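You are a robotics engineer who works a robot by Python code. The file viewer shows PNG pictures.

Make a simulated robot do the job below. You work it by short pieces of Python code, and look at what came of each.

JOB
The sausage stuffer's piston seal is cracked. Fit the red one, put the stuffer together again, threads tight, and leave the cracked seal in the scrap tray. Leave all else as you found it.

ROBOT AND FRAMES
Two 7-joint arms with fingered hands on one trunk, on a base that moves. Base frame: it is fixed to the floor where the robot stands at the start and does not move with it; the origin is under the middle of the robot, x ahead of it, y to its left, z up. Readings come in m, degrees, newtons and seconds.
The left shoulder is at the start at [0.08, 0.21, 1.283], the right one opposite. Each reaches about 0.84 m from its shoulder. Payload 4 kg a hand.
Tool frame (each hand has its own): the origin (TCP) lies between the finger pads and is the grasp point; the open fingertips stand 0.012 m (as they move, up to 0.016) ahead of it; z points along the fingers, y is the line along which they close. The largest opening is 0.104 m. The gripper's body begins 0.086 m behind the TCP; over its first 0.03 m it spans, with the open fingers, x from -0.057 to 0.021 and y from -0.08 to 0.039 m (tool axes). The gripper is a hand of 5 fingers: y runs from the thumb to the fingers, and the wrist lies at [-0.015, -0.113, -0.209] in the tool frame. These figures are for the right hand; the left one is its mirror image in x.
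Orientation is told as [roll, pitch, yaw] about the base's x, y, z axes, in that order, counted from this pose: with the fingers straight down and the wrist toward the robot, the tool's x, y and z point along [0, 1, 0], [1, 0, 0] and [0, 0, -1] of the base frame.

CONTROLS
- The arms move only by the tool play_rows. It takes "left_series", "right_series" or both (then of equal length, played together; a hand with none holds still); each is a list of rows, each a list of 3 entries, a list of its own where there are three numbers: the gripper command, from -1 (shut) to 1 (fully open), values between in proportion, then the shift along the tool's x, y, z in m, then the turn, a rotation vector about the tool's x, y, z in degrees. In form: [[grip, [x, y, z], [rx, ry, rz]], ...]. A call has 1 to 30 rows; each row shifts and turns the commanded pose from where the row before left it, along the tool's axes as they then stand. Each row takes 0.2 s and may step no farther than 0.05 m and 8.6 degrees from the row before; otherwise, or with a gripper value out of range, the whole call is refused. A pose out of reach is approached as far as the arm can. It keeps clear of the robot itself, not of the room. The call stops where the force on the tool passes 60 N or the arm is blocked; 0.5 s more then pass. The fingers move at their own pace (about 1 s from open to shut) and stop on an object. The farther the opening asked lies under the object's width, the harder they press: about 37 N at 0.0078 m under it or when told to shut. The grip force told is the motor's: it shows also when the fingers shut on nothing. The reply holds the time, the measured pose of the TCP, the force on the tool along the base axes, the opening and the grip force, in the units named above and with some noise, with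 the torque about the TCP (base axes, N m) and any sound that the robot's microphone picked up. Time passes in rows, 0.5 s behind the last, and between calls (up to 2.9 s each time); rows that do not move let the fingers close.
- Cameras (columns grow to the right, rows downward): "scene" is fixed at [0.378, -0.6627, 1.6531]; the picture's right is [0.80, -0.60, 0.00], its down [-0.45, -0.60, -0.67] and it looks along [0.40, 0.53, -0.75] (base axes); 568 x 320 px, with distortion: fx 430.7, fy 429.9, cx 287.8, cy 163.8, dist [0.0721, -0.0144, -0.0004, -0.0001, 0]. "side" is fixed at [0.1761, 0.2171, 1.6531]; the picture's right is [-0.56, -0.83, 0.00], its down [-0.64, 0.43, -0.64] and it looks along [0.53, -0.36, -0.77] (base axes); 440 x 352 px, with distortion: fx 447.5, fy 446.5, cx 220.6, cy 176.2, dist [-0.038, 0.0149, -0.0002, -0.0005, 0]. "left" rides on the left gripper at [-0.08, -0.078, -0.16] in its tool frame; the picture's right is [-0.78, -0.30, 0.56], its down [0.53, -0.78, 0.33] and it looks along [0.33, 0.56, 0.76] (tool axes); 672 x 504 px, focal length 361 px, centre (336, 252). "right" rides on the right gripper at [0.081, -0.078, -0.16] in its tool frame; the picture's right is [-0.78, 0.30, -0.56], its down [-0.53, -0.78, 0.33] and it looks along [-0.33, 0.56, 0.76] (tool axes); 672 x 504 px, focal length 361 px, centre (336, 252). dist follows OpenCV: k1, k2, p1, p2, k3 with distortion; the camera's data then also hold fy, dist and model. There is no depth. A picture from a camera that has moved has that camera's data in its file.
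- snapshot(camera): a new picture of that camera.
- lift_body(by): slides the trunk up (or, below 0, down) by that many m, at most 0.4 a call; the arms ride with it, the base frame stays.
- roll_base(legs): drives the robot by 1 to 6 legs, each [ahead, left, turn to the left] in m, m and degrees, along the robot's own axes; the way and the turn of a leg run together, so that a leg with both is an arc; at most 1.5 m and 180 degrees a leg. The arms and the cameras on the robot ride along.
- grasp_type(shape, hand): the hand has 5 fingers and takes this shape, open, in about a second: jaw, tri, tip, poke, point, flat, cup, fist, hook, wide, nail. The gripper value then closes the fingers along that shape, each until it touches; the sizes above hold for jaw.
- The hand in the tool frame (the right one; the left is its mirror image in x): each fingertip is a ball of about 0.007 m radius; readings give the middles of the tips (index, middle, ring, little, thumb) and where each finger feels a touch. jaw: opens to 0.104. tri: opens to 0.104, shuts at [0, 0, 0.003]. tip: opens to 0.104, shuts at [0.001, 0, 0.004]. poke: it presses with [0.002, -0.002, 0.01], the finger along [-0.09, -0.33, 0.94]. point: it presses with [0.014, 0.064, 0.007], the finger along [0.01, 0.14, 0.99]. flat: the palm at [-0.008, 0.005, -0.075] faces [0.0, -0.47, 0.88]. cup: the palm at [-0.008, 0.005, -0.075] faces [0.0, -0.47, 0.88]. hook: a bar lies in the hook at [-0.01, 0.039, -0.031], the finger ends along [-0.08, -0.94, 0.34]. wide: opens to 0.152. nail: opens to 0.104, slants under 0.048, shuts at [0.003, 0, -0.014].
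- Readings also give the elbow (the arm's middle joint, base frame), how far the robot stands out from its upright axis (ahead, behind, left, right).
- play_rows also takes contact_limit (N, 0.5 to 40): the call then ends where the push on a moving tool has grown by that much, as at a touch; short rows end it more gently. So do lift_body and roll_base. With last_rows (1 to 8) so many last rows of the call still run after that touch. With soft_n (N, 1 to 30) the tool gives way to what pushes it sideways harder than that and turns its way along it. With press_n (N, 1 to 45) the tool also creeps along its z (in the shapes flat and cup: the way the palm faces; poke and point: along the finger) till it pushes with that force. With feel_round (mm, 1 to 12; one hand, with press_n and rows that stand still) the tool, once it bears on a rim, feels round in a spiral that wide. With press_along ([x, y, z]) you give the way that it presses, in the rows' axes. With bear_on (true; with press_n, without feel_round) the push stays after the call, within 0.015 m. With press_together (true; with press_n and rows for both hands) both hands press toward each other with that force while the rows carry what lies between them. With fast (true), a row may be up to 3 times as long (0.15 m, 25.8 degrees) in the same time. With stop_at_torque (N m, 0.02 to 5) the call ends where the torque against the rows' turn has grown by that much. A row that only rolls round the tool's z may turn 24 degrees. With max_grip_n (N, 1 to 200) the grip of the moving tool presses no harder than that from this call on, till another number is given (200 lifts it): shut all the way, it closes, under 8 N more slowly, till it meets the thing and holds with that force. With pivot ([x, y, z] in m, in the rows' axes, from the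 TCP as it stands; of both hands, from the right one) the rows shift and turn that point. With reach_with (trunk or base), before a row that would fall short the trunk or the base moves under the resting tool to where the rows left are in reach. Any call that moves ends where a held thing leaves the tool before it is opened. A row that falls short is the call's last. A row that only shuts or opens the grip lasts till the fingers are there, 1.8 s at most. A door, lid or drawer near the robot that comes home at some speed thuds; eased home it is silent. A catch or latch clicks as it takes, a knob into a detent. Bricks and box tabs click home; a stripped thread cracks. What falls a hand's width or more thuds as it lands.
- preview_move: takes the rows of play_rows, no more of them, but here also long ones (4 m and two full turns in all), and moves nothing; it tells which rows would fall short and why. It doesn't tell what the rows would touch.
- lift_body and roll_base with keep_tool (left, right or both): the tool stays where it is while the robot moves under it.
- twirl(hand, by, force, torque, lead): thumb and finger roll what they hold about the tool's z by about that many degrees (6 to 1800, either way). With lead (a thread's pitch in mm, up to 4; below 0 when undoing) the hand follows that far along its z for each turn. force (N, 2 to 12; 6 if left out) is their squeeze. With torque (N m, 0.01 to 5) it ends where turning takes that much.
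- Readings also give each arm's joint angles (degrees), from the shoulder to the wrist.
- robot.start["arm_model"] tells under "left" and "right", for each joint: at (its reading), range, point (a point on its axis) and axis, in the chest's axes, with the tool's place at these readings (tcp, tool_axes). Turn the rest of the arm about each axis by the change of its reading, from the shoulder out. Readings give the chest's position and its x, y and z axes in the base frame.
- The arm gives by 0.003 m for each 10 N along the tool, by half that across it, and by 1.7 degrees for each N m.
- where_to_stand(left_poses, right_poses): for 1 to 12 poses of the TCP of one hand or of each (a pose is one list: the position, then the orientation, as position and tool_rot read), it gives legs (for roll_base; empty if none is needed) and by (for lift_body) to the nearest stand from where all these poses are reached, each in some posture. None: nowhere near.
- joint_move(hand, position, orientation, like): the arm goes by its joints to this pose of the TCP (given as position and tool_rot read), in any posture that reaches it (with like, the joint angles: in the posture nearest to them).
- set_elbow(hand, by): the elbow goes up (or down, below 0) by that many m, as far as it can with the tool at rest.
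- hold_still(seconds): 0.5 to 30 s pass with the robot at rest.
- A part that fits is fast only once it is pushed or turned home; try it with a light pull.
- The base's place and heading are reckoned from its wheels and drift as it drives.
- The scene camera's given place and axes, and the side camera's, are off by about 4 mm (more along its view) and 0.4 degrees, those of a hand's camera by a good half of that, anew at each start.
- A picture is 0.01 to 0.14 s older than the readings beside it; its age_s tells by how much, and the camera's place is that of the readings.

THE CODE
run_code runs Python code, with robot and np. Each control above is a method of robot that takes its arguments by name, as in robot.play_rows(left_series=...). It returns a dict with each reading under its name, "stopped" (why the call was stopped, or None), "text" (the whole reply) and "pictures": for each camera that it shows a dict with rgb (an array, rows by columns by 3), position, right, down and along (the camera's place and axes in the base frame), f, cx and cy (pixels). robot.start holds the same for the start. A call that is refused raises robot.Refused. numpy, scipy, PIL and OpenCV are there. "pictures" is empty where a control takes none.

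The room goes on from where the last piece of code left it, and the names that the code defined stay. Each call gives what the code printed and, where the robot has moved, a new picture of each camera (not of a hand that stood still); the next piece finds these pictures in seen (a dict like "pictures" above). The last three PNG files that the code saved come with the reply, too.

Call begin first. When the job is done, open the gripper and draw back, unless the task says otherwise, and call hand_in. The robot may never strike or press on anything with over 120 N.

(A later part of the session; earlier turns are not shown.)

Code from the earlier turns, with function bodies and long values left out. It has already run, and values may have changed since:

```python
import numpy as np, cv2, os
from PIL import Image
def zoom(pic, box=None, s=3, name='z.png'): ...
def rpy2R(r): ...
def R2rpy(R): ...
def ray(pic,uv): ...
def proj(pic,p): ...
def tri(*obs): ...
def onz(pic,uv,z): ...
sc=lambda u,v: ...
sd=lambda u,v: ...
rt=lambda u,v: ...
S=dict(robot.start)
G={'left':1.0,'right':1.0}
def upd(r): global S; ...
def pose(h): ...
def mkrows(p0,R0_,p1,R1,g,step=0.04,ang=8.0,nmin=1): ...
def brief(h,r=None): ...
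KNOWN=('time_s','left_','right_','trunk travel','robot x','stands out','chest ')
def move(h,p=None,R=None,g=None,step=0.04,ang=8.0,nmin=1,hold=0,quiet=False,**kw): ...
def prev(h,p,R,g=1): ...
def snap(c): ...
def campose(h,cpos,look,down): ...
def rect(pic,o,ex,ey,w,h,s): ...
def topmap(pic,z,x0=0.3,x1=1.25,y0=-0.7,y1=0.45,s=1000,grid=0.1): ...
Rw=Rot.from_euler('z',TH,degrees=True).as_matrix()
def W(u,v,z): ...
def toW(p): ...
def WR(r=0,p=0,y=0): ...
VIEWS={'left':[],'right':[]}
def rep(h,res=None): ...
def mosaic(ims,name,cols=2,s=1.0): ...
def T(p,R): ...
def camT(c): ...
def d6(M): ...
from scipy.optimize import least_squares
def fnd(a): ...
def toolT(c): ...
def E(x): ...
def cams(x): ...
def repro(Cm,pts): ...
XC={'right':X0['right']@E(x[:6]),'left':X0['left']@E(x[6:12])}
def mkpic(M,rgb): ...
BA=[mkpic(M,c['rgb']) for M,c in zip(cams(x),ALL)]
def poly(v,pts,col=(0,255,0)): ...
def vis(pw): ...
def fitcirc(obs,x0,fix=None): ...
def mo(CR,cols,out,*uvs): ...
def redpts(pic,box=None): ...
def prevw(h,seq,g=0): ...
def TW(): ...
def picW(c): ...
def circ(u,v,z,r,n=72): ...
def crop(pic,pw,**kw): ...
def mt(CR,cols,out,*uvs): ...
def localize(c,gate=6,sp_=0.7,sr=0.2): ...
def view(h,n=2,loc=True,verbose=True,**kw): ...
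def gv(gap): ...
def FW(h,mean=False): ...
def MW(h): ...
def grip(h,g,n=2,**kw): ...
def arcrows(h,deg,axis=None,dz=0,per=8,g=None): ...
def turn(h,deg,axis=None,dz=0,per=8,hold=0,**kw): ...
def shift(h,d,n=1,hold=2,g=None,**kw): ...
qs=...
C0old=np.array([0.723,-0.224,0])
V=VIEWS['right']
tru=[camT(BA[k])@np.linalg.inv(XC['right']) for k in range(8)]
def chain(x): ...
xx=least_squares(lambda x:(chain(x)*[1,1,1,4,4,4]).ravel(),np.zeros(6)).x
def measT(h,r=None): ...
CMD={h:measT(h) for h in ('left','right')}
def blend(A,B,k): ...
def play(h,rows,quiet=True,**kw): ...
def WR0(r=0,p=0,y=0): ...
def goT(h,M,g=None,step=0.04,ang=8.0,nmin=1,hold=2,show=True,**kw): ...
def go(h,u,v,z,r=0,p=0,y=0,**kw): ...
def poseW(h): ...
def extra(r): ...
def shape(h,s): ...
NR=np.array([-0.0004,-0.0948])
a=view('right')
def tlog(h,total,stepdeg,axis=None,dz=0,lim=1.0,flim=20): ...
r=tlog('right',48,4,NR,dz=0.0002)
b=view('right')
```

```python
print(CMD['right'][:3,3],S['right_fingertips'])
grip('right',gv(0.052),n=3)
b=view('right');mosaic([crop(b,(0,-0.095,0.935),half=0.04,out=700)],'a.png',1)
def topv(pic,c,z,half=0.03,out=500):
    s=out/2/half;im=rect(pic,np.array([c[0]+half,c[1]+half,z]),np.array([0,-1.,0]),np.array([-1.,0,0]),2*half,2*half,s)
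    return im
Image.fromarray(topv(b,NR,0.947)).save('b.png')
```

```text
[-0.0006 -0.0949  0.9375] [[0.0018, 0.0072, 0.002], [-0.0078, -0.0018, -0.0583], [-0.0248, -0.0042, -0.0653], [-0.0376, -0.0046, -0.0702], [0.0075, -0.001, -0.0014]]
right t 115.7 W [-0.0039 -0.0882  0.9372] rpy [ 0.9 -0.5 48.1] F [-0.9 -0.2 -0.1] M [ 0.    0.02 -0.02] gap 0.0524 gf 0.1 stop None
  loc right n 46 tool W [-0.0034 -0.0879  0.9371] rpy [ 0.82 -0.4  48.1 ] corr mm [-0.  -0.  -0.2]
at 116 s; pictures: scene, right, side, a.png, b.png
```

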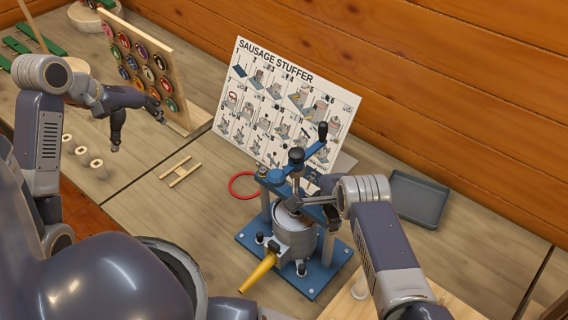

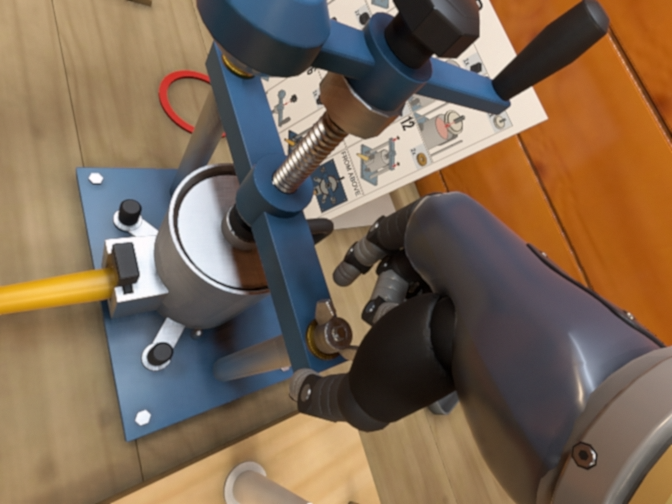

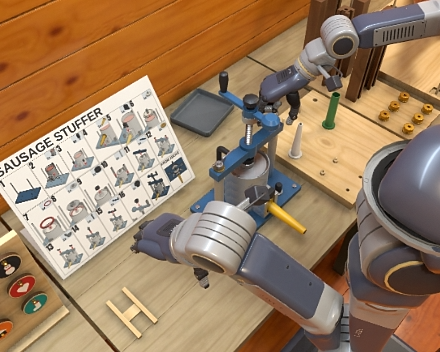

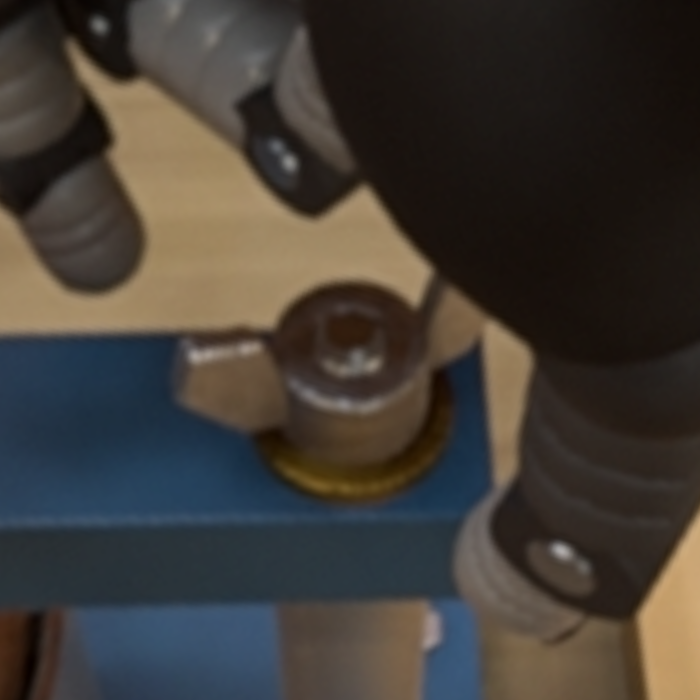

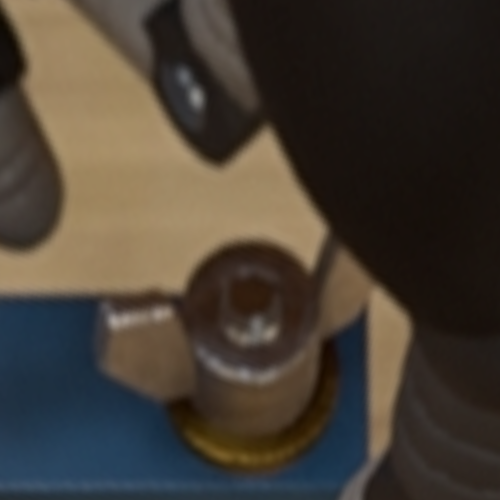

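```python
print(S['text'])
print(CMD['right'])
```

```text
time_s: 115.7
left_position: [0.5163, 0.0782, 0.9973]
left_tool_rot: [-0.1, 0.4, 12.0]
left_wrist_force: [-0.3, 0.0, -0.5]
left_mean force: [0.24, -0.21, 0.04]
left_moment: [0.01, 0.0, 0.0]
left_finger_gap: 0.1037
left_gripper_force: 0.0
left_shape: jaw
left_fingertips: [[-0.0056, 0.0576, 0.0026], [0.0112, 0.0588, 0.0041], [0.0279, 0.0598, 0.0001], [0.0426, 0.0574, -0.0188], [-0.0002, -0.0592, 0.0017]]
left_joint angles: [37.0, 3.1, -4.6, 132.1, 19.4, -102.2, -22.4]
left_elbow: [0.258, -0.0644, 0.9828]
right_position: [0.736, -0.3037, 0.9372]
right_tool_rot: [0.9, -0.5, 60.1]
right_wrist_force: [-0.8, -0.4, -0.1]
right_mean force: [0.01, 0.43, -0.24]
right_moment: [0.0, 0.02, -0.02]
right_finger_gap: 0.0524
right_gripper_force: 0.1
right_shape: tip
right_fingertips: [[0.0001, 0.033, 0.0038], [-0.0085, -0.0042, -0.0473], [-0.0254, -0.0066, -0.0547], [-0.037, -0.008, -0.0623], [-0.0003, -0.0328, 0.0031]]
right_joint angles: [51.8, 73.1, -103.8, 95.4, 73.1, -41.0, -1.3]
right_elbow: [0.5575, -0.6755, 1.1996]
right joints allow a turn about the tool's z of: [170.0, -160.0]
trunk travel left (down, up): [-0.657, 0.183]
robot x, y, heading: [0.2268, -0.2854, 11.8]
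stands out: [0.556, 0.27, 0.361, 0.517]
chest position: [0.2316, -0.2876, 1.2829]
chest axes: [[0.9783, 0.2071, -0.002], [-0.2071, 0.9783, 0.0003], [0.002, 0.0001, 1.0]]
[[-0.7443  0.6678 -0.0059 -0.0039]
 [ 0.6676  0.7443  0.017  -0.0882]
 [ 0.0157  0.0087 -0.9998  0.9372]
 [ 0.      0.      0.      1.    ]]
at 116 s; pictures: none, as the robot has not moved
```

```python
go('right',NR[0],NR[1],0.975,0,0,28,step=0.02)
shape('right','tri');print(S['right_fingertips'])
for gp in (0.05,0.03,0.015,0.0):
    grip('right',gv(gp));print(S['right_fingertips'])
b=view('right')
grip('right',gv(0.04))
mosaic([crop(b,b['tool'][:3,3],half=0.05,out=600),topv(b,NR,0.947,out=600)],'a.png')
```

```text
right t 116.9 W [ 0.0033 -0.1001  0.9757] rpy [-0.9  0.  28. ] F [ 0.7 -0.   0.3] M [-0.01  0.    0.  ] gap 0.0524 gf 0.1 stop None
[[0.008, 0.0576, 0.0028], [-0.0089, 0.0552, 0.0045], [-0.0254, -0.0066, -0.0547], [-0.0359, -0.007, -0.0621], [-0.0006, -0.0592, 0.0013]]
right t 119.6 W [ 0.0033 -0.1002  0.9756] rpy [-0.9  0.  28. ] F [ 0.1  0.2 -0.6] M [ 0.02 -0.01 -0.01] gap 0.0487 gf 0.1 stop None
[[0.008, 0.0315, 0.0034], [-0.0093, 0.0319, 0.0041], [-0.0254, -0.0066, -0.0547], [-0.0359, -0.007, -0.0621], [0.0002, -0.0324, 0.0032]]
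right t 120.8 W [ 0.0033 -0.1002  0.9756] rpy [-0.9  0.  28. ] F [ 0.3  0.5 -0.2] M [-0.01  0.01  0.  ] gap 0.0283 gf 0.1 stop None
[[0.0088, 0.022, 0.0039], [-0.0088, 0.0226, 0.0043], [-0.0254, -0.0066, -0.0547], [-0.0359, -0.007, -0.0621], [0.0007, -0.0215, 0.0027]]
right t 122.0 W [ 0.0033 -0.1001  0.9756] rpy [-0.9  0.  28. ] F [ 0.3 -0.7  0.1] M [-0.    0.04 -0.03] gap 0.0139 gf 0.0 stop None
[[0.008, 0.014, 0.0044], [-0.0088, 0.0146, 0.0029], [-0.0248, -0.0078, -0.0565], [-0.0374, -0.0077, -0.0619], [-0.0006, -0.0147, 0.003]]
right t 123.3 W [ 0.0033 -0.1001  0.9756] rpy [-0.9  0.  28. ] F [ 0.1 -0.3  0. ] M [ 0.03 -0.02 -0.01] gap 0.0001 gf 30.3 stop None
[[0.0081, 0.0008, 0.0044], [-0.0105, 0.0031, 0.0023], [-0.0249, -0.0066, -0.0592], [-0.036, -0.0078, -0.0654], [-0.0011, 0.0014, 0.0004]]
  loc right n 16 tool W [ 0.0039 -0.1012  0.9755] rpy [-0.92  0.06 27.98] corr mm [-0.2 -0.7  0.2]
right t 124.7 W [ 0.0033 -0.1002  0.9756] rpy [-0.9  0.  28. ] F [ 0.   0.  -0.1] M [0.   0.02 0.  ] gap 0.0394 gf 0.0 stop None
at 125 s; pictures: scene, right, side, a.png
```

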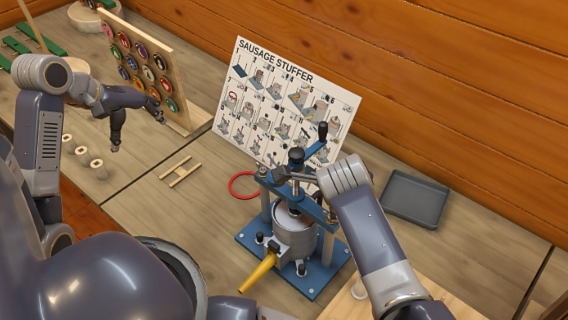

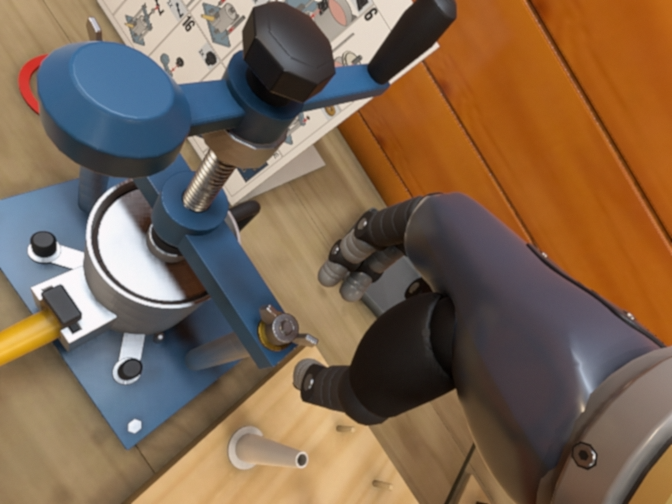

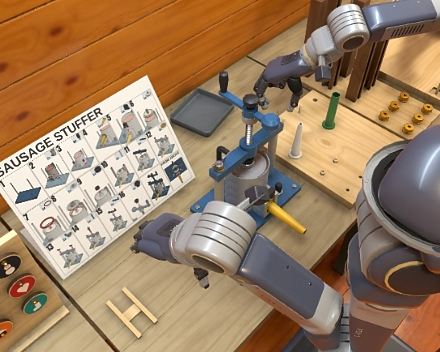

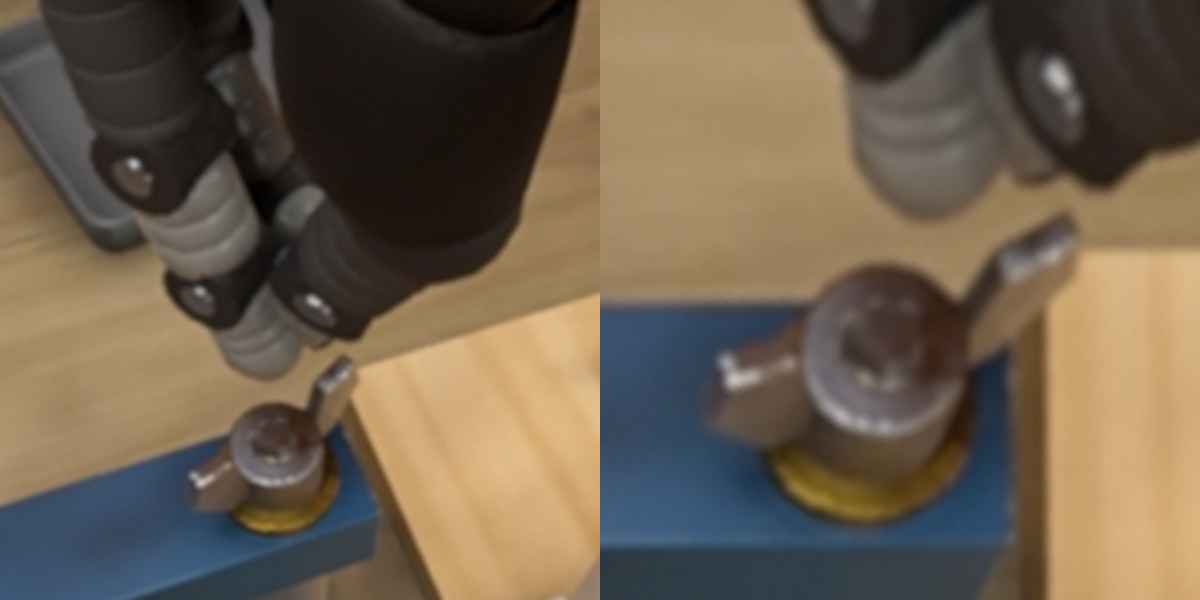

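```python
def play(h,rows,quiet=True,**kw):
    r=None
    for i in range(0,len(rows),30):
        ch=rows[i:i+30];f0=np.linalg.norm(S[h+'_wrist_force'])
        r=upd(robot.play_rows(**{h+'_series':ch},**kw))
        G[h]=ch[-1][0];M=CMD[h].copy()
        for g,d,w in ch: M=M@E(np.r_[np.array(d)*1000,w])
        m=measT(h,r);dd=d6(np.linalg.inv(M)@m)
        moved=any(np.any(np.abs(x[1])>0) or np.any(np.abs(x[2])>0) for x in ch)
        free=np.linalg.norm(np.array(S[h+'_wrist_force'])-[0,0,-LOAD[h]])<2.0
        if r['stopped'] or any(k in kw for k in ('soft_n','press_n','reach_with','pivot')): CMD[h]=m
        elif free and moved and np.linalg.norm(dd[:3])>3: CMD[h]=m;print('   (rebased by',dd.round(1),')')
        elif free and moved and (S[h+'_gripper_force']<2 or CARRY[h]): CMD[h]=blend(M,m,0.25)
        else: CMD[h]=M
        if r['stopped']: break
    return r
LOAD={'left':0,'right':0};CARRY={'left':False,'right':False}
go('right',NR[0],NR[1],0.955,0,0,21,step=0.02,g=gv(0.036))
go('right',NR[0],NR[1],0.9375,0,0,21,step=0.01,contact_limit=6)
grip('right',-1,n=4,max_grip_n=15);print(S['right_fingertips'])
a=view('right')
r=tlog('right',48,8,NR,dz=0.0002);extra(r);print(S['right_fingertips'])
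b=view('right')
mosaic([crop(c,(0,-0.095,0.935),half=0.04,out=700) for c in (a,b)],'a.png',2)
```

```text
right t 125.7 W [-0.0002 -0.0969  0.9536] rpy [-0.1  0.4 20.8] F [ 0.   1.1 -1.1] M [-0.03  0.02 -0.02] gap 0.0353 gf 0.1 stop None
right t 126.9 W [-0.0005 -0.0955  0.9371] rpy [ 0.   0.4 20.9] F [-0.2 -0.5 -0.1] M [-0.01  0.02 -0.01] gap 0.0353 gf 0.1 stop None
right t 129.0 W [ 0.0006 -0.0971  0.9376] rpy [-0.2  0.2 20.9] F [ 3.  -1.3  0.5] M [-0.03 -0.1  -0.01] gap 0.0113 gf 14.0 stop None
   >> right_touch: [[0.0067, 0.0073, 0.0036], [-0.0039, 0.0083, 0.0109], -, -, [0.0014, -0.0092, 0.0019]]
[[0.0094, 0.0122, 0.0033], [-0.0081, 0.011, 0.0038], [-0.0253, -0.0061, -0.0641], [-0.0358, -0.0075, -0.0694], [0.0002, -0.0129, 0.0017]]
  loc right n 5 tool W [ 0.0006 -0.0971  0.9375] rpy [-0.23  0.24 20.85] corr mm [0. 0. 0.]
  yaw 28.9 p [ 0.0012 -0.0973  0.9371] F [ 3.5 -2.7 -0.3] Mz 0.00 gap 0.011 gf 15.1  
  yaw 36.8 p [ 0.0001 -0.0978  0.9368] F [ 5.2 -2.   0.8] Mz -0.08 gap 0.011 gf 14.5  
  yaw 44.7 p [-0.0001 -0.0975  0.937 ] F [ 4.1 -3.1 -0.4] Mz -0.06 gap 0.0097 gf 14.9  
  yaw 52.8 p [ 0.0043 -0.0976  0.9372] F [ 7.5 -3.3 -0.6] Mz -0.10 gap 0.0086 gf 14.9  
  yaw 60.6 p [ 0.0031 -0.0978  0.9371] F [ 7.1 -2.3 -0.4] Mz -0.01 gap 0.0074 gf 15.0  
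  yaw 68.5 p [ 0.0032 -0.0958  0.9362] F [ 7.5 -1.9  0.6] Mz -0.08 gap 0.0067 gf 15.0  
   >> right_touch: [[0.0093, 0.0081, 0.0032], [-0.0062, 0.005, 0.0112], -, -, [0.0012, -0.0071, 0.0022]]
[[0.0099, 0.0114, 0.0042], [-0.0096, 0.0076, 0.0042], [-0.025, -0.004, -0.0647], [-0.037, -0.0052, -0.071], [-0.0007, -0.0121, 0.0028]]
  loc right n 70 tool W [ 0.0035 -0.0964  0.9376] rpy [-0.31 -0.13 68.49] corr mm [-0.4 -0.1  0.1]
at 133 s; pictures: scene, right, side, a.png
```

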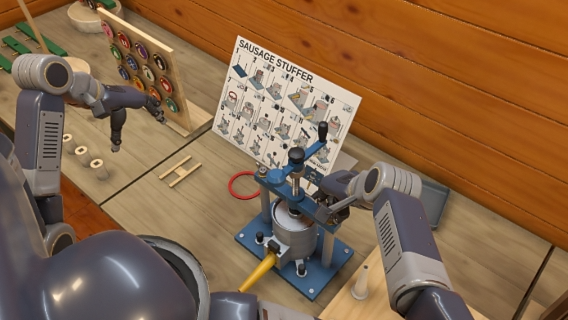

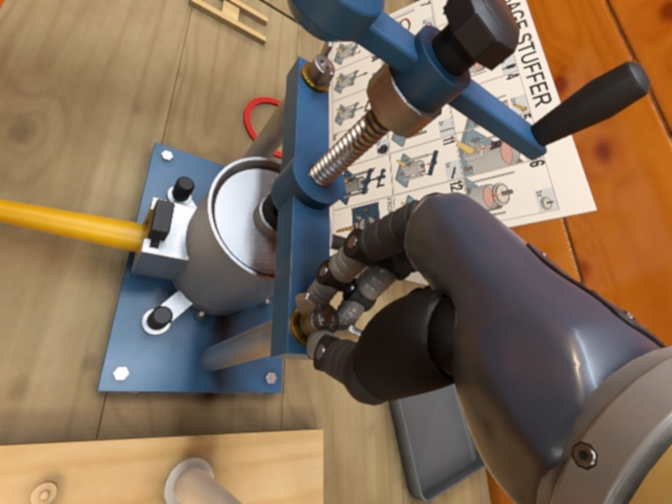

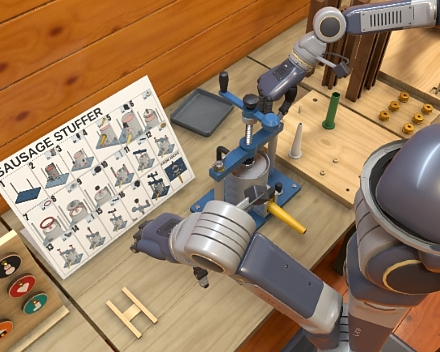

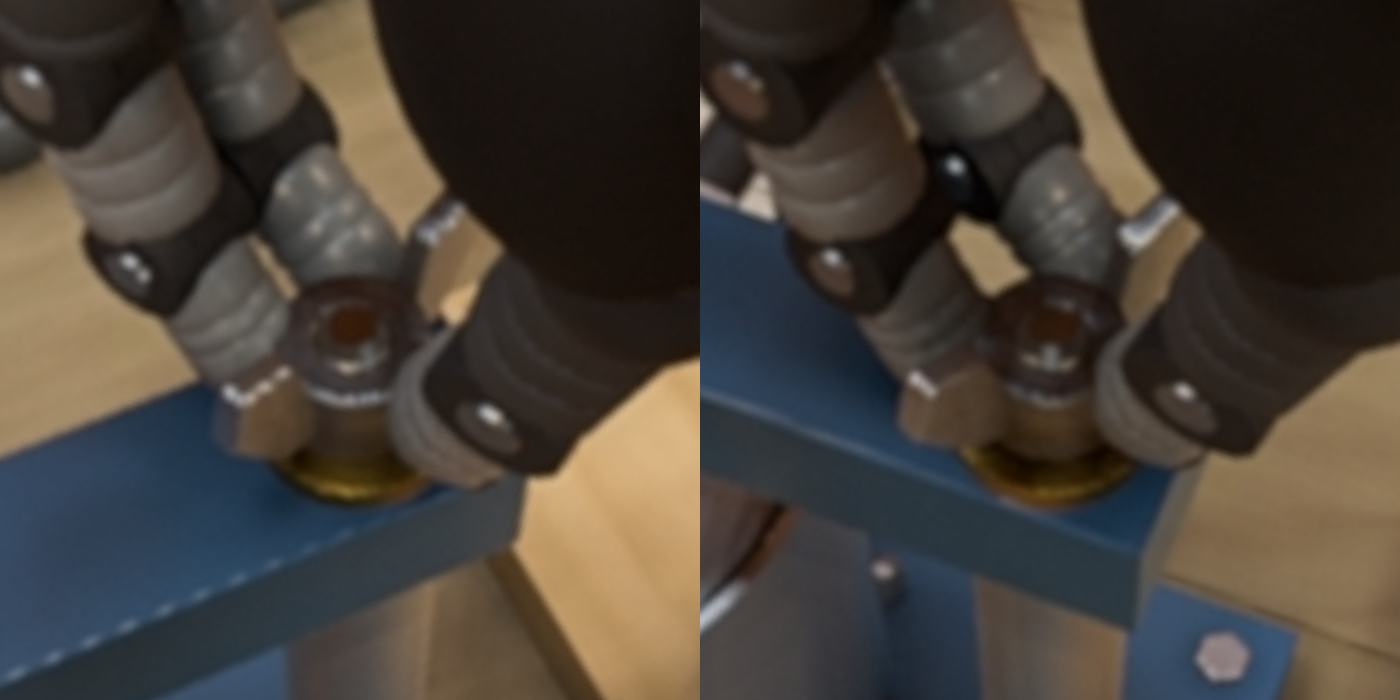

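```python
def yawc(h): return R2rpy(CMD[h][:3,:3])[2]
for i in range(4):
    turn('right',(180-69)/4,NR,dz=0.0002,per=8,hold=1,contact_limit=20)
    if S['stopped']: break
a=view('right')
grip('right',gv(0.052),n=3)
b=view('right')
mosaic([crop(c,(0,-0.095,0.935),half=0.04,out=700,draw=[circ(*NR,0.937,0.0088)]) for c in (a,b)],'a.png',2)
```

```text
right t 134.9 W [ 0.0026 -0.0934  0.9389] rpy [-0.5 -0.3 96.4] F [7.2 2.  0.3] M [ 0.08 -0.06  0.  ] gap 0.007 gf 15.2 stop None
   >> right_touch: [[0.0056, 0.0064, 0.0047], [-0.0042, 0.0073, 0.012], -, -, [-0.0001, -0.0084, 0.0031]]
right t 136.1 W [ 0.0008 -0.0925  0.9376] rpy [ -0.2  -0.1 124.2] F [ 6.   4.1 -0.1] M [ 0.08 -0.03 -0.03] gap 0.0069 gf 15.2 stop None
   >> right_touch: [[0.0067, 0.0071, 0.0041], [-0.004, 0.0064, 0.0121], -, -, [0.0008, -0.0089, 0.003]]
right t 137.3 W [ 0.0006 -0.0914  0.9383] rpy [ -0.1  -0.3 152. ] F [ 3.5  3.2 -0.9] M [ 0.06 -0.02 -0.04] gap 0.0069 gf 14.8 stop None
   >> right_touch: [[0.0067, 0.0063, 0.0046], [-0.0037, 0.0075, 0.0117], -, -, [0.0014, -0.0091, 0.0024]]
right t 138.5 W [-0.0011 -0.0908  0.9378] rpy [ -0.4   0.1 180. ] F [-0.   4.6  0. ] M [ 0.08  0.04 -0.04] gap 0.0069 gf 14.9 stop None
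   >> right_touch: [[0.0067, 0.0073, 0.0036], [-0.0045, 0.0059, 0.012], -, -, [0.0009, -0.0087, 0.0025]]
  loc right n 7 tool W [-0.0011 -0.0915  0.938 ] rpy [ -0.4    0.21 179.92] corr mm [0. 0. 0.]
right t 141.3 W [-0.0024 -0.0918  0.9376] rpy [ -0.6   0.1 179.9] F [-0.2  0.2 -0.2] M [-0.05 -0.05  0.  ] gap 0.0523 gf 0.0 stop None
  loc right n 5 tool W [-0.0012 -0.0913  0.9375] rpy [ -0.63   0.01 179.96] corr mm [0. 0. 0.]
at 141 s; pictures: scene, right, side, a.png
```

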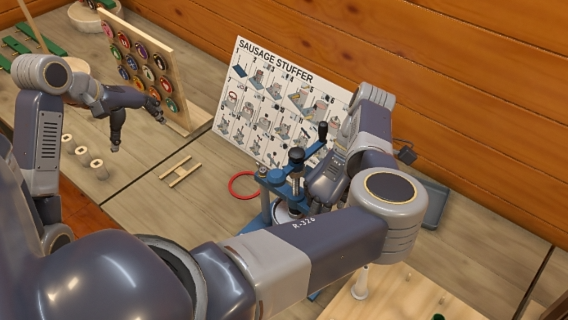

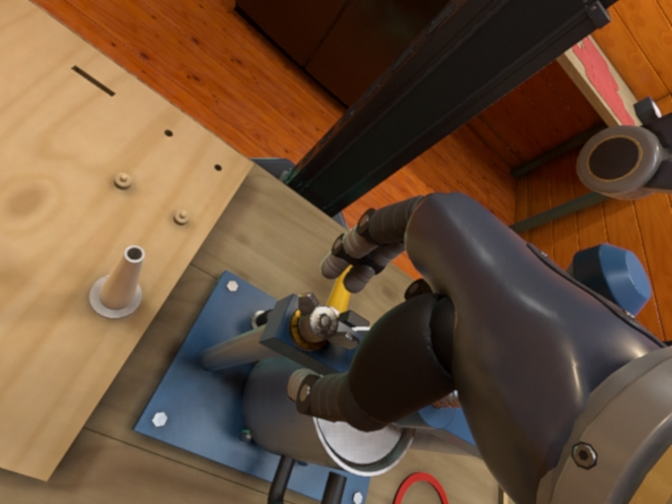

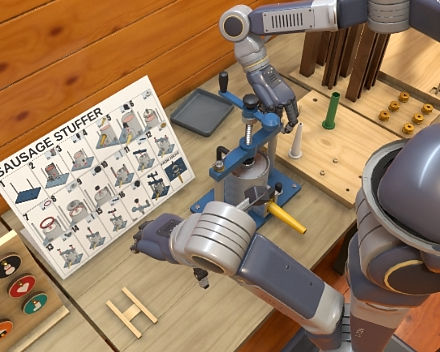

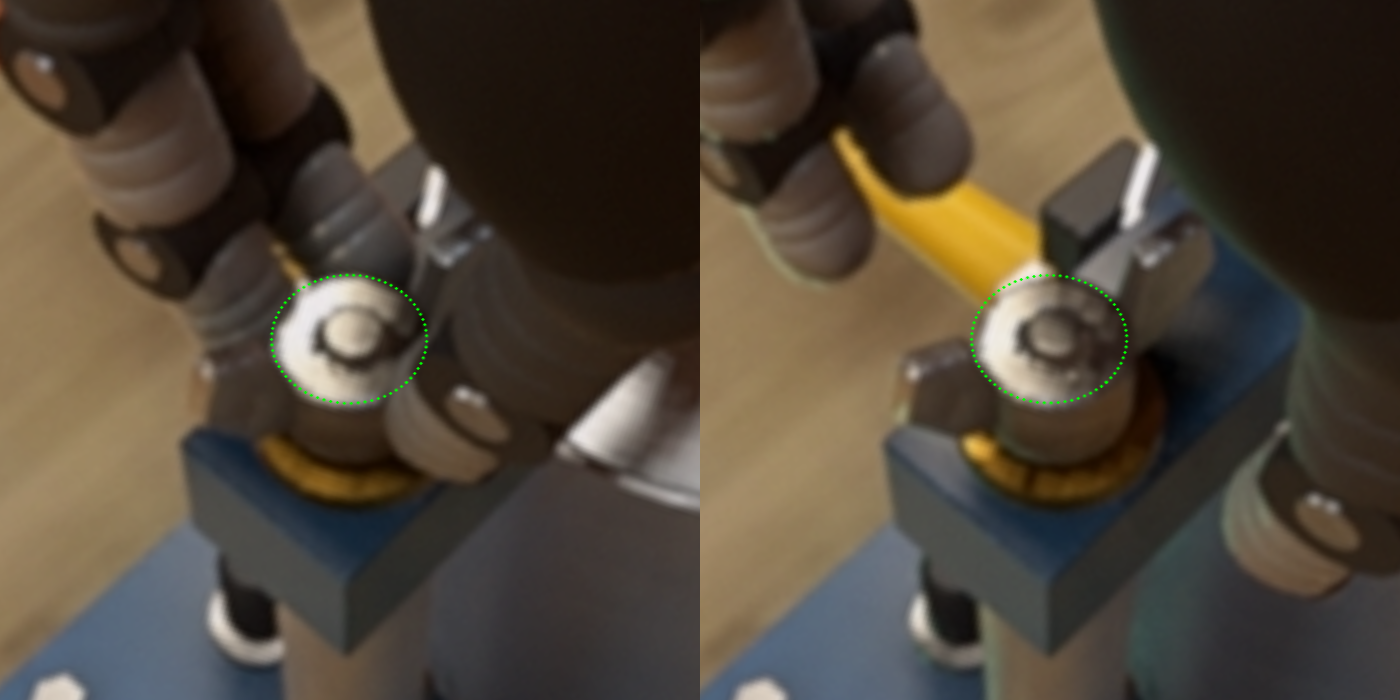

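```python
def axpose(ax,z,yaw,off=(0,0)):
    R=WR0(0,0,yaw);return T(np.array([ax[0],ax[1],z])-R@np.array([off[0],off[1],0]),R)
def swing(h,ax,z,y0,y1,off=(0,0),g=None,per=20,hold=1,show=True,**kw):
    """turn about the vertical axis ax from yaw y0 to y1, ending at height z"""
    g=G[h] if g is None else g;n=int(np.ceil(abs(y1-y0)/per));rows=[];M=CMD[h].copy();z0=M[2,3]
    M0=axpose(ax,z0,y0,off);d=d6(np.linalg.inv(M)@M0)
    if np.linalg.norm(d[3:])>0.15 or np.linalg.norm(d[:3])>0.3: rows+=mkrows(M[:3,3],M[:3,:3],M0[:3,3],M0[:3,:3],g,0.01,8);M=M0
    else: M=M0
    for i in range(1,n+1):
        N=axpose(ax,z0+(z-z0)*i/n,y0+(y1-y0)*i/n,off);D=np.linalg.inv(M)@N
        sh=[float(x) for x in D[:3,3]]
        rows.append([g,sh,[0,0,float(-(y1-y0)/n)]]);M=N
    r=play(h,rows+[[g,[0,0,0],[0,0,0]]]*hold,**kw)
    if show: rep(h,r)
    return r
OFFR=(0.0015,0.0)
swing('right',NR,0.9383,180,-15,OFFR)
a=view('right',verbose=False)
mosaic([crop(a,(0,-0.095,0.935),half=0.03,out=600,draw=[circ(*NR,0.937,0.0088)]),topv(a,NR,0.948,out=600)],'a.png',2)
```

```text
right t 144.4 W [-0.0016 -0.0957  0.9388] rpy [  0.2   0.  -15. ] F [-0.5  1.   0.4] M [-0.01 -0.01 -0.01] gap 0.0523 gf 0.0 stop None
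at 144 s; pictures: scene, right, side, a.png
```

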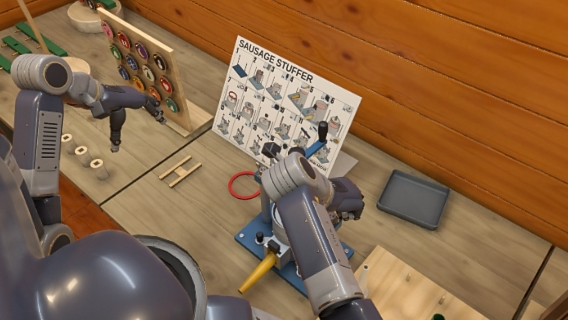

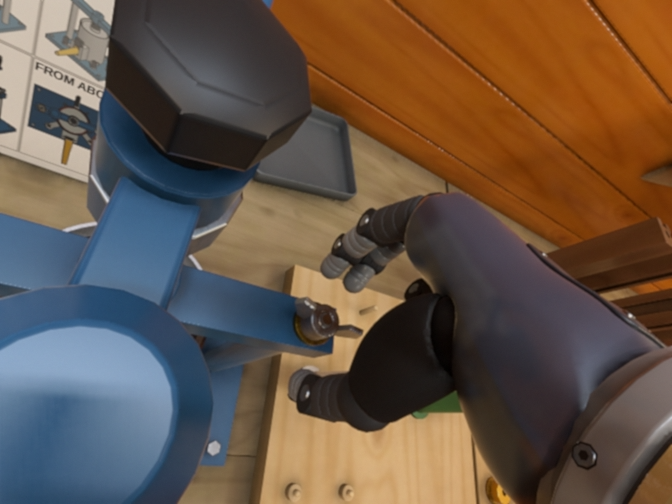

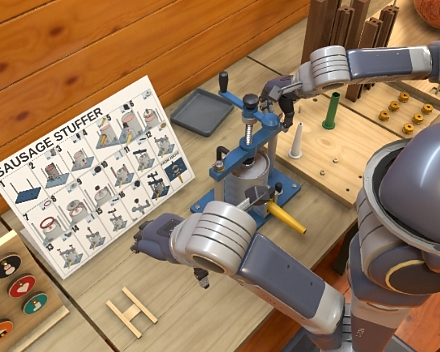

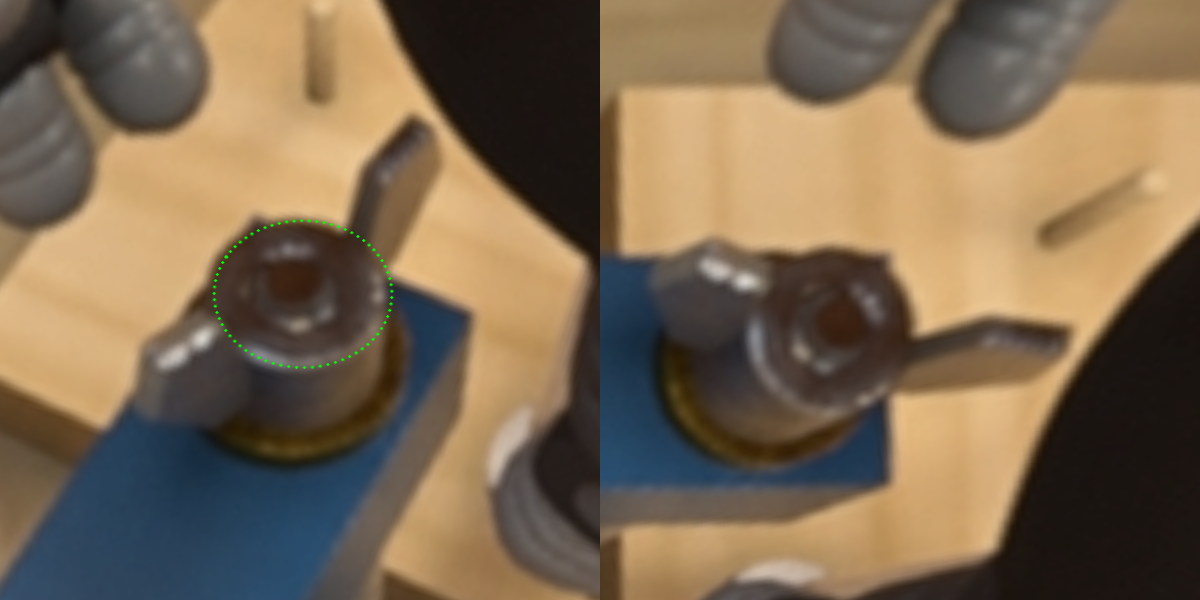

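```python
def pulltest(h,d=0.003):
    p,R=poseW(h);z0=measT(h)[2,3]
    r=play(h,[[G[h],[0,0,-d/2],[0,0,0]]]*2+[[G[h],[0,0,0],[0,0,0]]]*3)
    f=FW(h,True);print('  pull',d,'Fmean',f.round(1),'z',round(z0,4),'->',round(measT(h)[2,3],4),'gap',S[h+'_finger_gap'],S['stopped'] or '')
    return f[2]
def undo_stroke(h,ax,z,y0,y1,off,rise=0.0006,F=15):
    play(h,[[-1,[0,0,0],[0,0,0]]]*3,max_grip_n=F);rep(h)
    swing(h,ax,z+rise,y0,y1,off,per=13)
    f=pulltest(h)
    return f
f=undo_stroke('right',NR,0.9383,-15,180,OFFR)
a=view('right',verbose=False)
mosaic([crop(a,(0,-0.095,0.935),half=0.03,out=600,draw=[circ(*NR,0.937,0.0088)])],'a.png',1)
```

```text
right t 146.7 W [-0.0019 -0.0958  0.9384] rpy [  0.1  -0.1 -14.8] F [-1.5  0.3  0.9] M [ 0.01 -0.    0.  ] gap 0.0067 gf 9.9 stop None
right t 150.3 W [ 0.0002 -0.0914  0.9387] rpy [ -0.8  -0.4 179.9] F [3.9 3.  0.3] M [ 0.02 -0.01 -0.03] gap 0.0066 gf 14.9 stop None
   >> right_touch: [[0.0082, 0.007, 0.0036], [-0.0047, 0.0035, 0.0032], -, -, [0.0006, -0.0078, 0.0027]]
  pull 0.003 Fmean [ 2.8  2.9 -4.8] z 0.9387 -> 0.9396 gap 0.0062
at 151 s; pictures: scene, right, side, a.png
```

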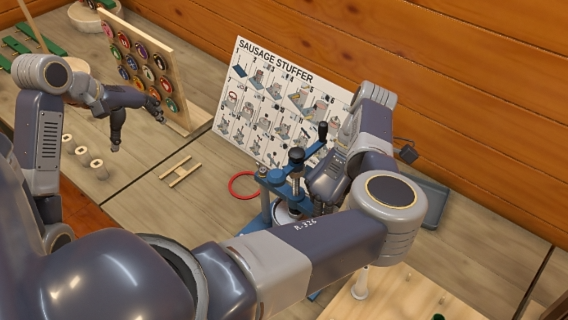

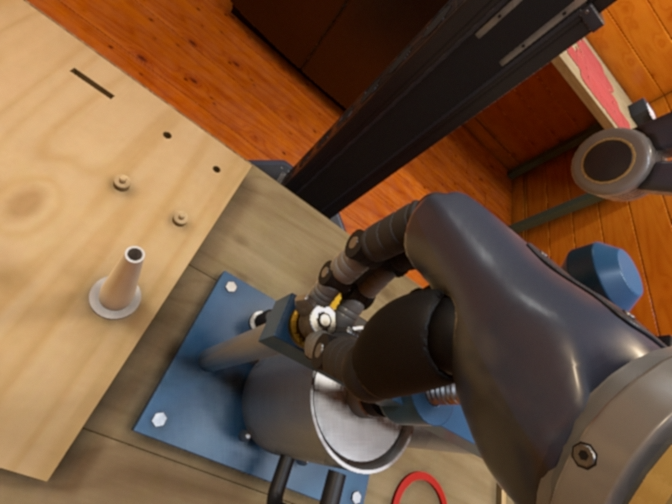

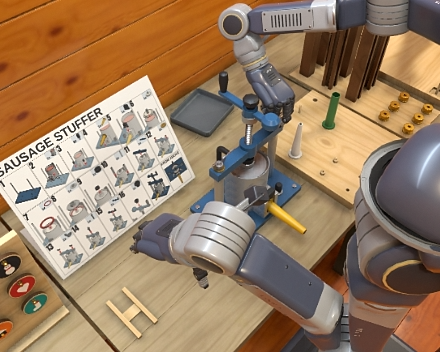

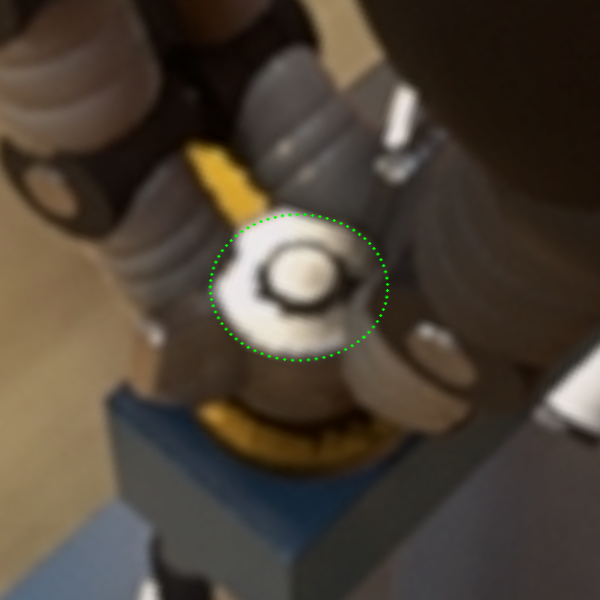

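```python
ZR=0.9389;nstroke=2;IM=[]
for k in range(3):
    shift('right',[0,0,-0.003],show=False) if 0 else play('right',[[G['right'],[0,0,0.003],[0,0,0]]])
    play('right',[[gv(0.052),[0,0,0],[0,0,0]]]*2)
    swing('right',NR,ZR,180,-15,OFFR)
    a=view('right',verbose=False);IM+=[crop(a,(0,-0.095,0.935),half=0.025,out=500,draw=[circ(*NR,0.937,0.0088)]),topv(a,NR,ZR+0.01,out=500)]
    f=undo_stroke('right',NR,ZR,-15,180,OFFR);ZR+=0.0006;nstroke+=1
    if f>-2.0: break
print(nstroke)
mosaic(IM[::2]+IM[1::2],'a.png',len(IM)//2)
```

```text
right t 157.1 W [-0.0021 -0.0966  0.9382] rpy [  0.1   0.  -14.9] F [ 0.4  0.6 -0.1] M [ 0.01 -0.    0.03] gap 0.0525 gf 0.0 stop None
right t 159.7 W [-0.002  -0.0969  0.9381] rpy [  0.    0.  -14.8] F [-1.7 -0.6 -0.1] M [0.02 0.01 0.02] gap 0.0081 gf 10.6 stop None
right t 163.3 W [-0.0004 -0.0918  0.9399] rpy [ -0.3  -0.6 180. ] F [ 2.1  3.1 -1.5] M [-0.02 -0.03 -0.03] gap 0.0054 gf 14.8 stop None
   >> right_touch: [[0.006, 0.0077, 0.0038], [-0.0058, 0.0024, 0.0041], -, -, [0.0011, -0.0082, 0.0033]]
  pull 0.003 Fmean [ 1.   3.3 -6.6] z 0.9399 -> 0.9404 gap 0.0051 
right t 170.3 W [-0.0007 -0.0964  0.9391] rpy [ -0.3   0.  -15. ] F [ 0.6  0.7 -1. ] M [-0.01 -0.04  0.01] gap 0.0524 gf 0.1 stop None
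right t 173.6 W [-0.0007 -0.0967  0.9393] rpy [ -0.3   0.1 -15. ] F [-0.9  1.9  0.5] M [ 0.   -0.03  0.03] gap 0.0053 gf 10.7 stop None
right t 177.0 W [ 0.001  -0.0913  0.9404] rpy [ -0.3   0.  180. ] F [-2.7  3.5 -0.8] M [ 0.03  0.03 -0.07] gap 0.0054 gf 14.8 stop None
   >> right_touch: [[0.0097, 0.0072, 0.0038], [-0.0063, 0.0033, 0.0043], -, -, [0.0015, -0.0069, 0.0031]]
  pull 0.003 Fmean [-2.7  5.5 -4.6] z 0.9404 -> 0.9409 gap 0.0059 
right t 183.8 W [-0.0005 -0.097   0.9402] rpy [  0.2  -0.2 -15. ] F [-0.2  0.5  0.7] M [-0.04  0.02  0.  ] gap 0.0524 gf 0.1 stop None
right t 186.1 W [-0.0004 -0.0968  0.94  ] rpy [  0.    0.1 -14.8] F [-0.9  1.5  1.2] M [-0.01 -0.03  0.01] gap 0.0103 gf 13.0 stop None
right t 189.5 W [ 0.0002 -0.0904  0.9402] rpy [ -0.9  -0.3 179.9] F [-2.8  2.5  1.2] M [-0.02  0.04 -0.04] gap 0.0083 gf 14.7 stop None
   >> right_touch: [[0.0067, 0.0072, 0.0041], [-0.0071, 0.002, 0.0027], -, -, [0.0, -0.0087, 0.0017]]
  pull 0.003 Fmean [-2.6  4.4 -5. ] z 0.9402 -> 0.9414 gap 0.0076 
5
at 191 s; pictures: scene, side, a.png
```

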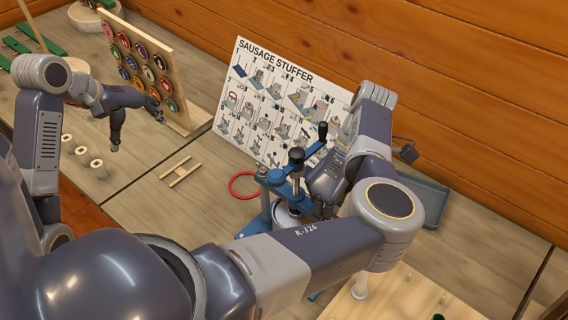

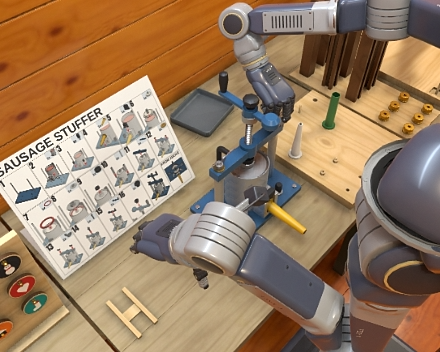

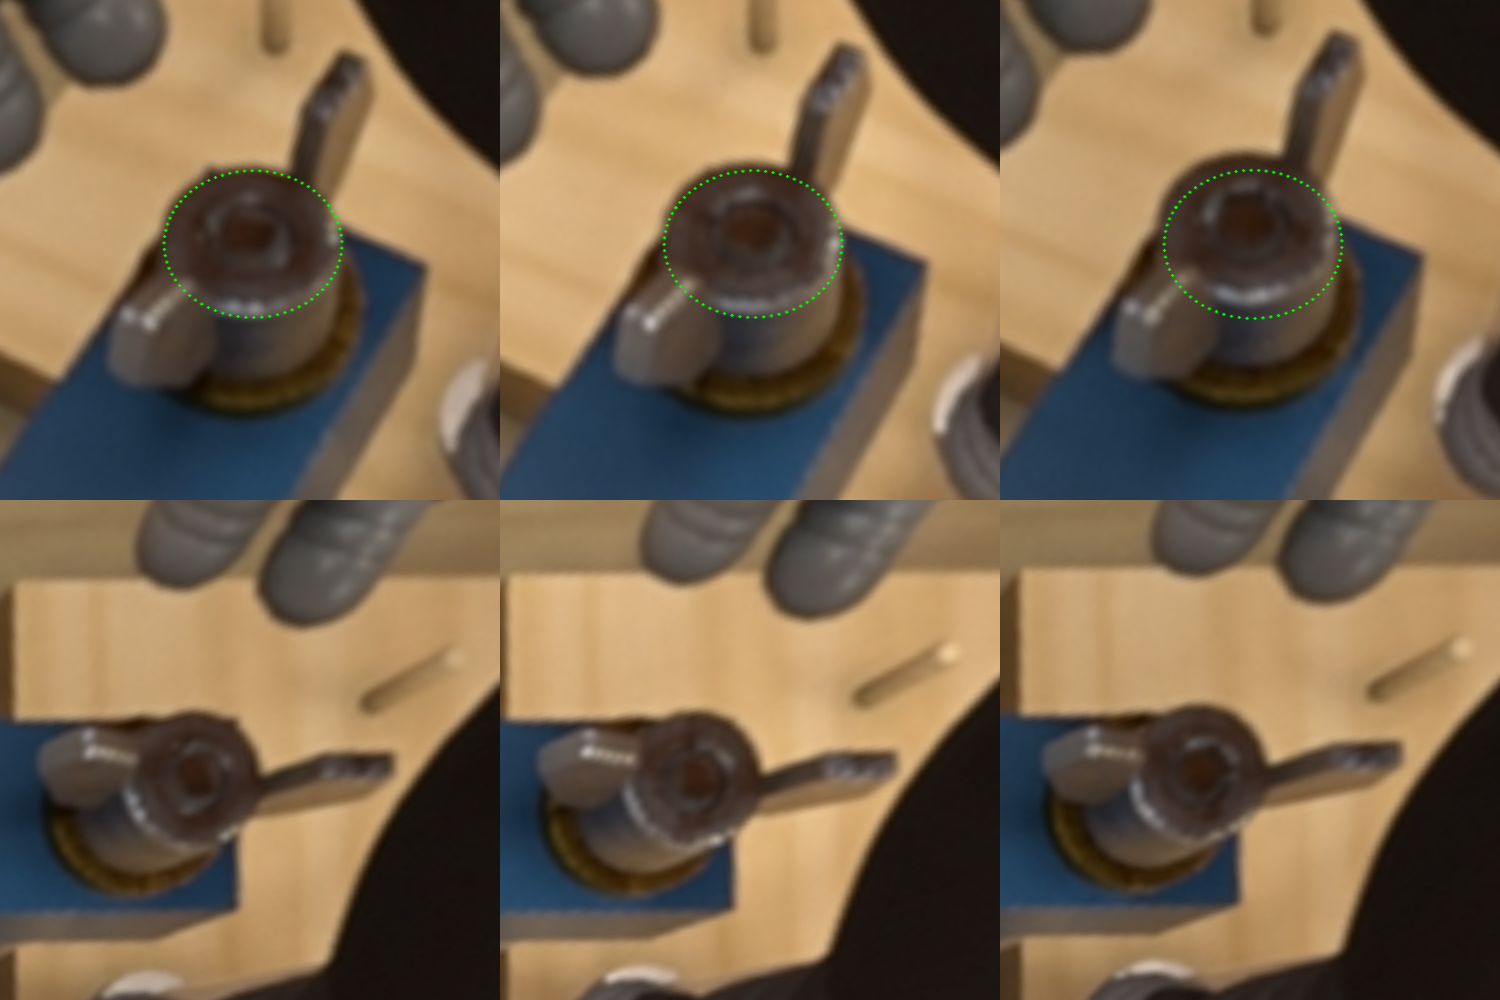

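```python
def undo_loop(h,ax,z,y0,y1,off,n,rise=0.0006,F=15,thr=-2.0):
    IM=[];free=False
    for k in range(n):
        play(h,[[G[h],[0,0,0.003],[0,0,0]]])
        play(h,[[gv(0.052),[0,0,0],[0,0,0]]]*2)
        swing(h,ax,z,y1,y0,off,show=False)
        a=view(h,verbose=False);IM+=[crop(a,(ax[0],ax[1],0.937),half=0.025,out=400,draw=[circ(*ax,z-0.0005,0.0088)]),topv(a,ax,z+0.01,out=400)]
        play(h,[[-1,[0,0,0],[0,0,0]]]*3,max_grip_n=F)
        swing(h,ax,z+rise,y0,y1,off,per=13,show=False);z+=rise
        print('stroke',k,'z',round(z,4),'F',FW(h).round(1),'Mz',MW(h)[2].round(2),S['stopped'] or '')
        f=pulltest(h)
        if f>thr: free=True;break
    mosaic(IM[::2]+IM[1::2],'a.png',len(IM)//2)
    return z,k+1,free
ZR,k,free=undo_loop('right',NR,ZR,-5,180,OFFR,4);nstroke+=k;print(ZR,nstroke,free)
```

```text
(rebased by [-3.3  1.9 -0.4  0.   0.1 -0.2] )
stroke 0 z 0.9413 F [1.  2.6 1.1] Mz -0.04 
  pull 0.003 Fmean [ 0.3  2.9 -2.3] z 0.94 -> 0.9405 gap 0.0062 
stroke 1 z 0.9419 F [ 1.8 -3.6  1.5] Mz -0.02 
  pull 0.003 Fmean [ 3.5 -2.9 -4. ] z 0.9404 -> 0.9417 gap 0.0071 
stroke 2 z 0.9425 F [ 2.1 -0.3 -1.8] Mz -0.01 
  pull 0.003 Fmean [ 2.5  0.5 -7.6] z 0.9418 -> 0.9414 gap 0.009 
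stroke 3 z 0.9431 F [-0.4  0.9 -0.2] Mz -0.03 
  pull 0.003 Fmean [-0.1 -0.1 -0.7] z 0.9432 -> 0.9457 gap 0.0097 
0.9431000000000003 9 True
at 241 s; pictures: scene, right, side, a.png
```

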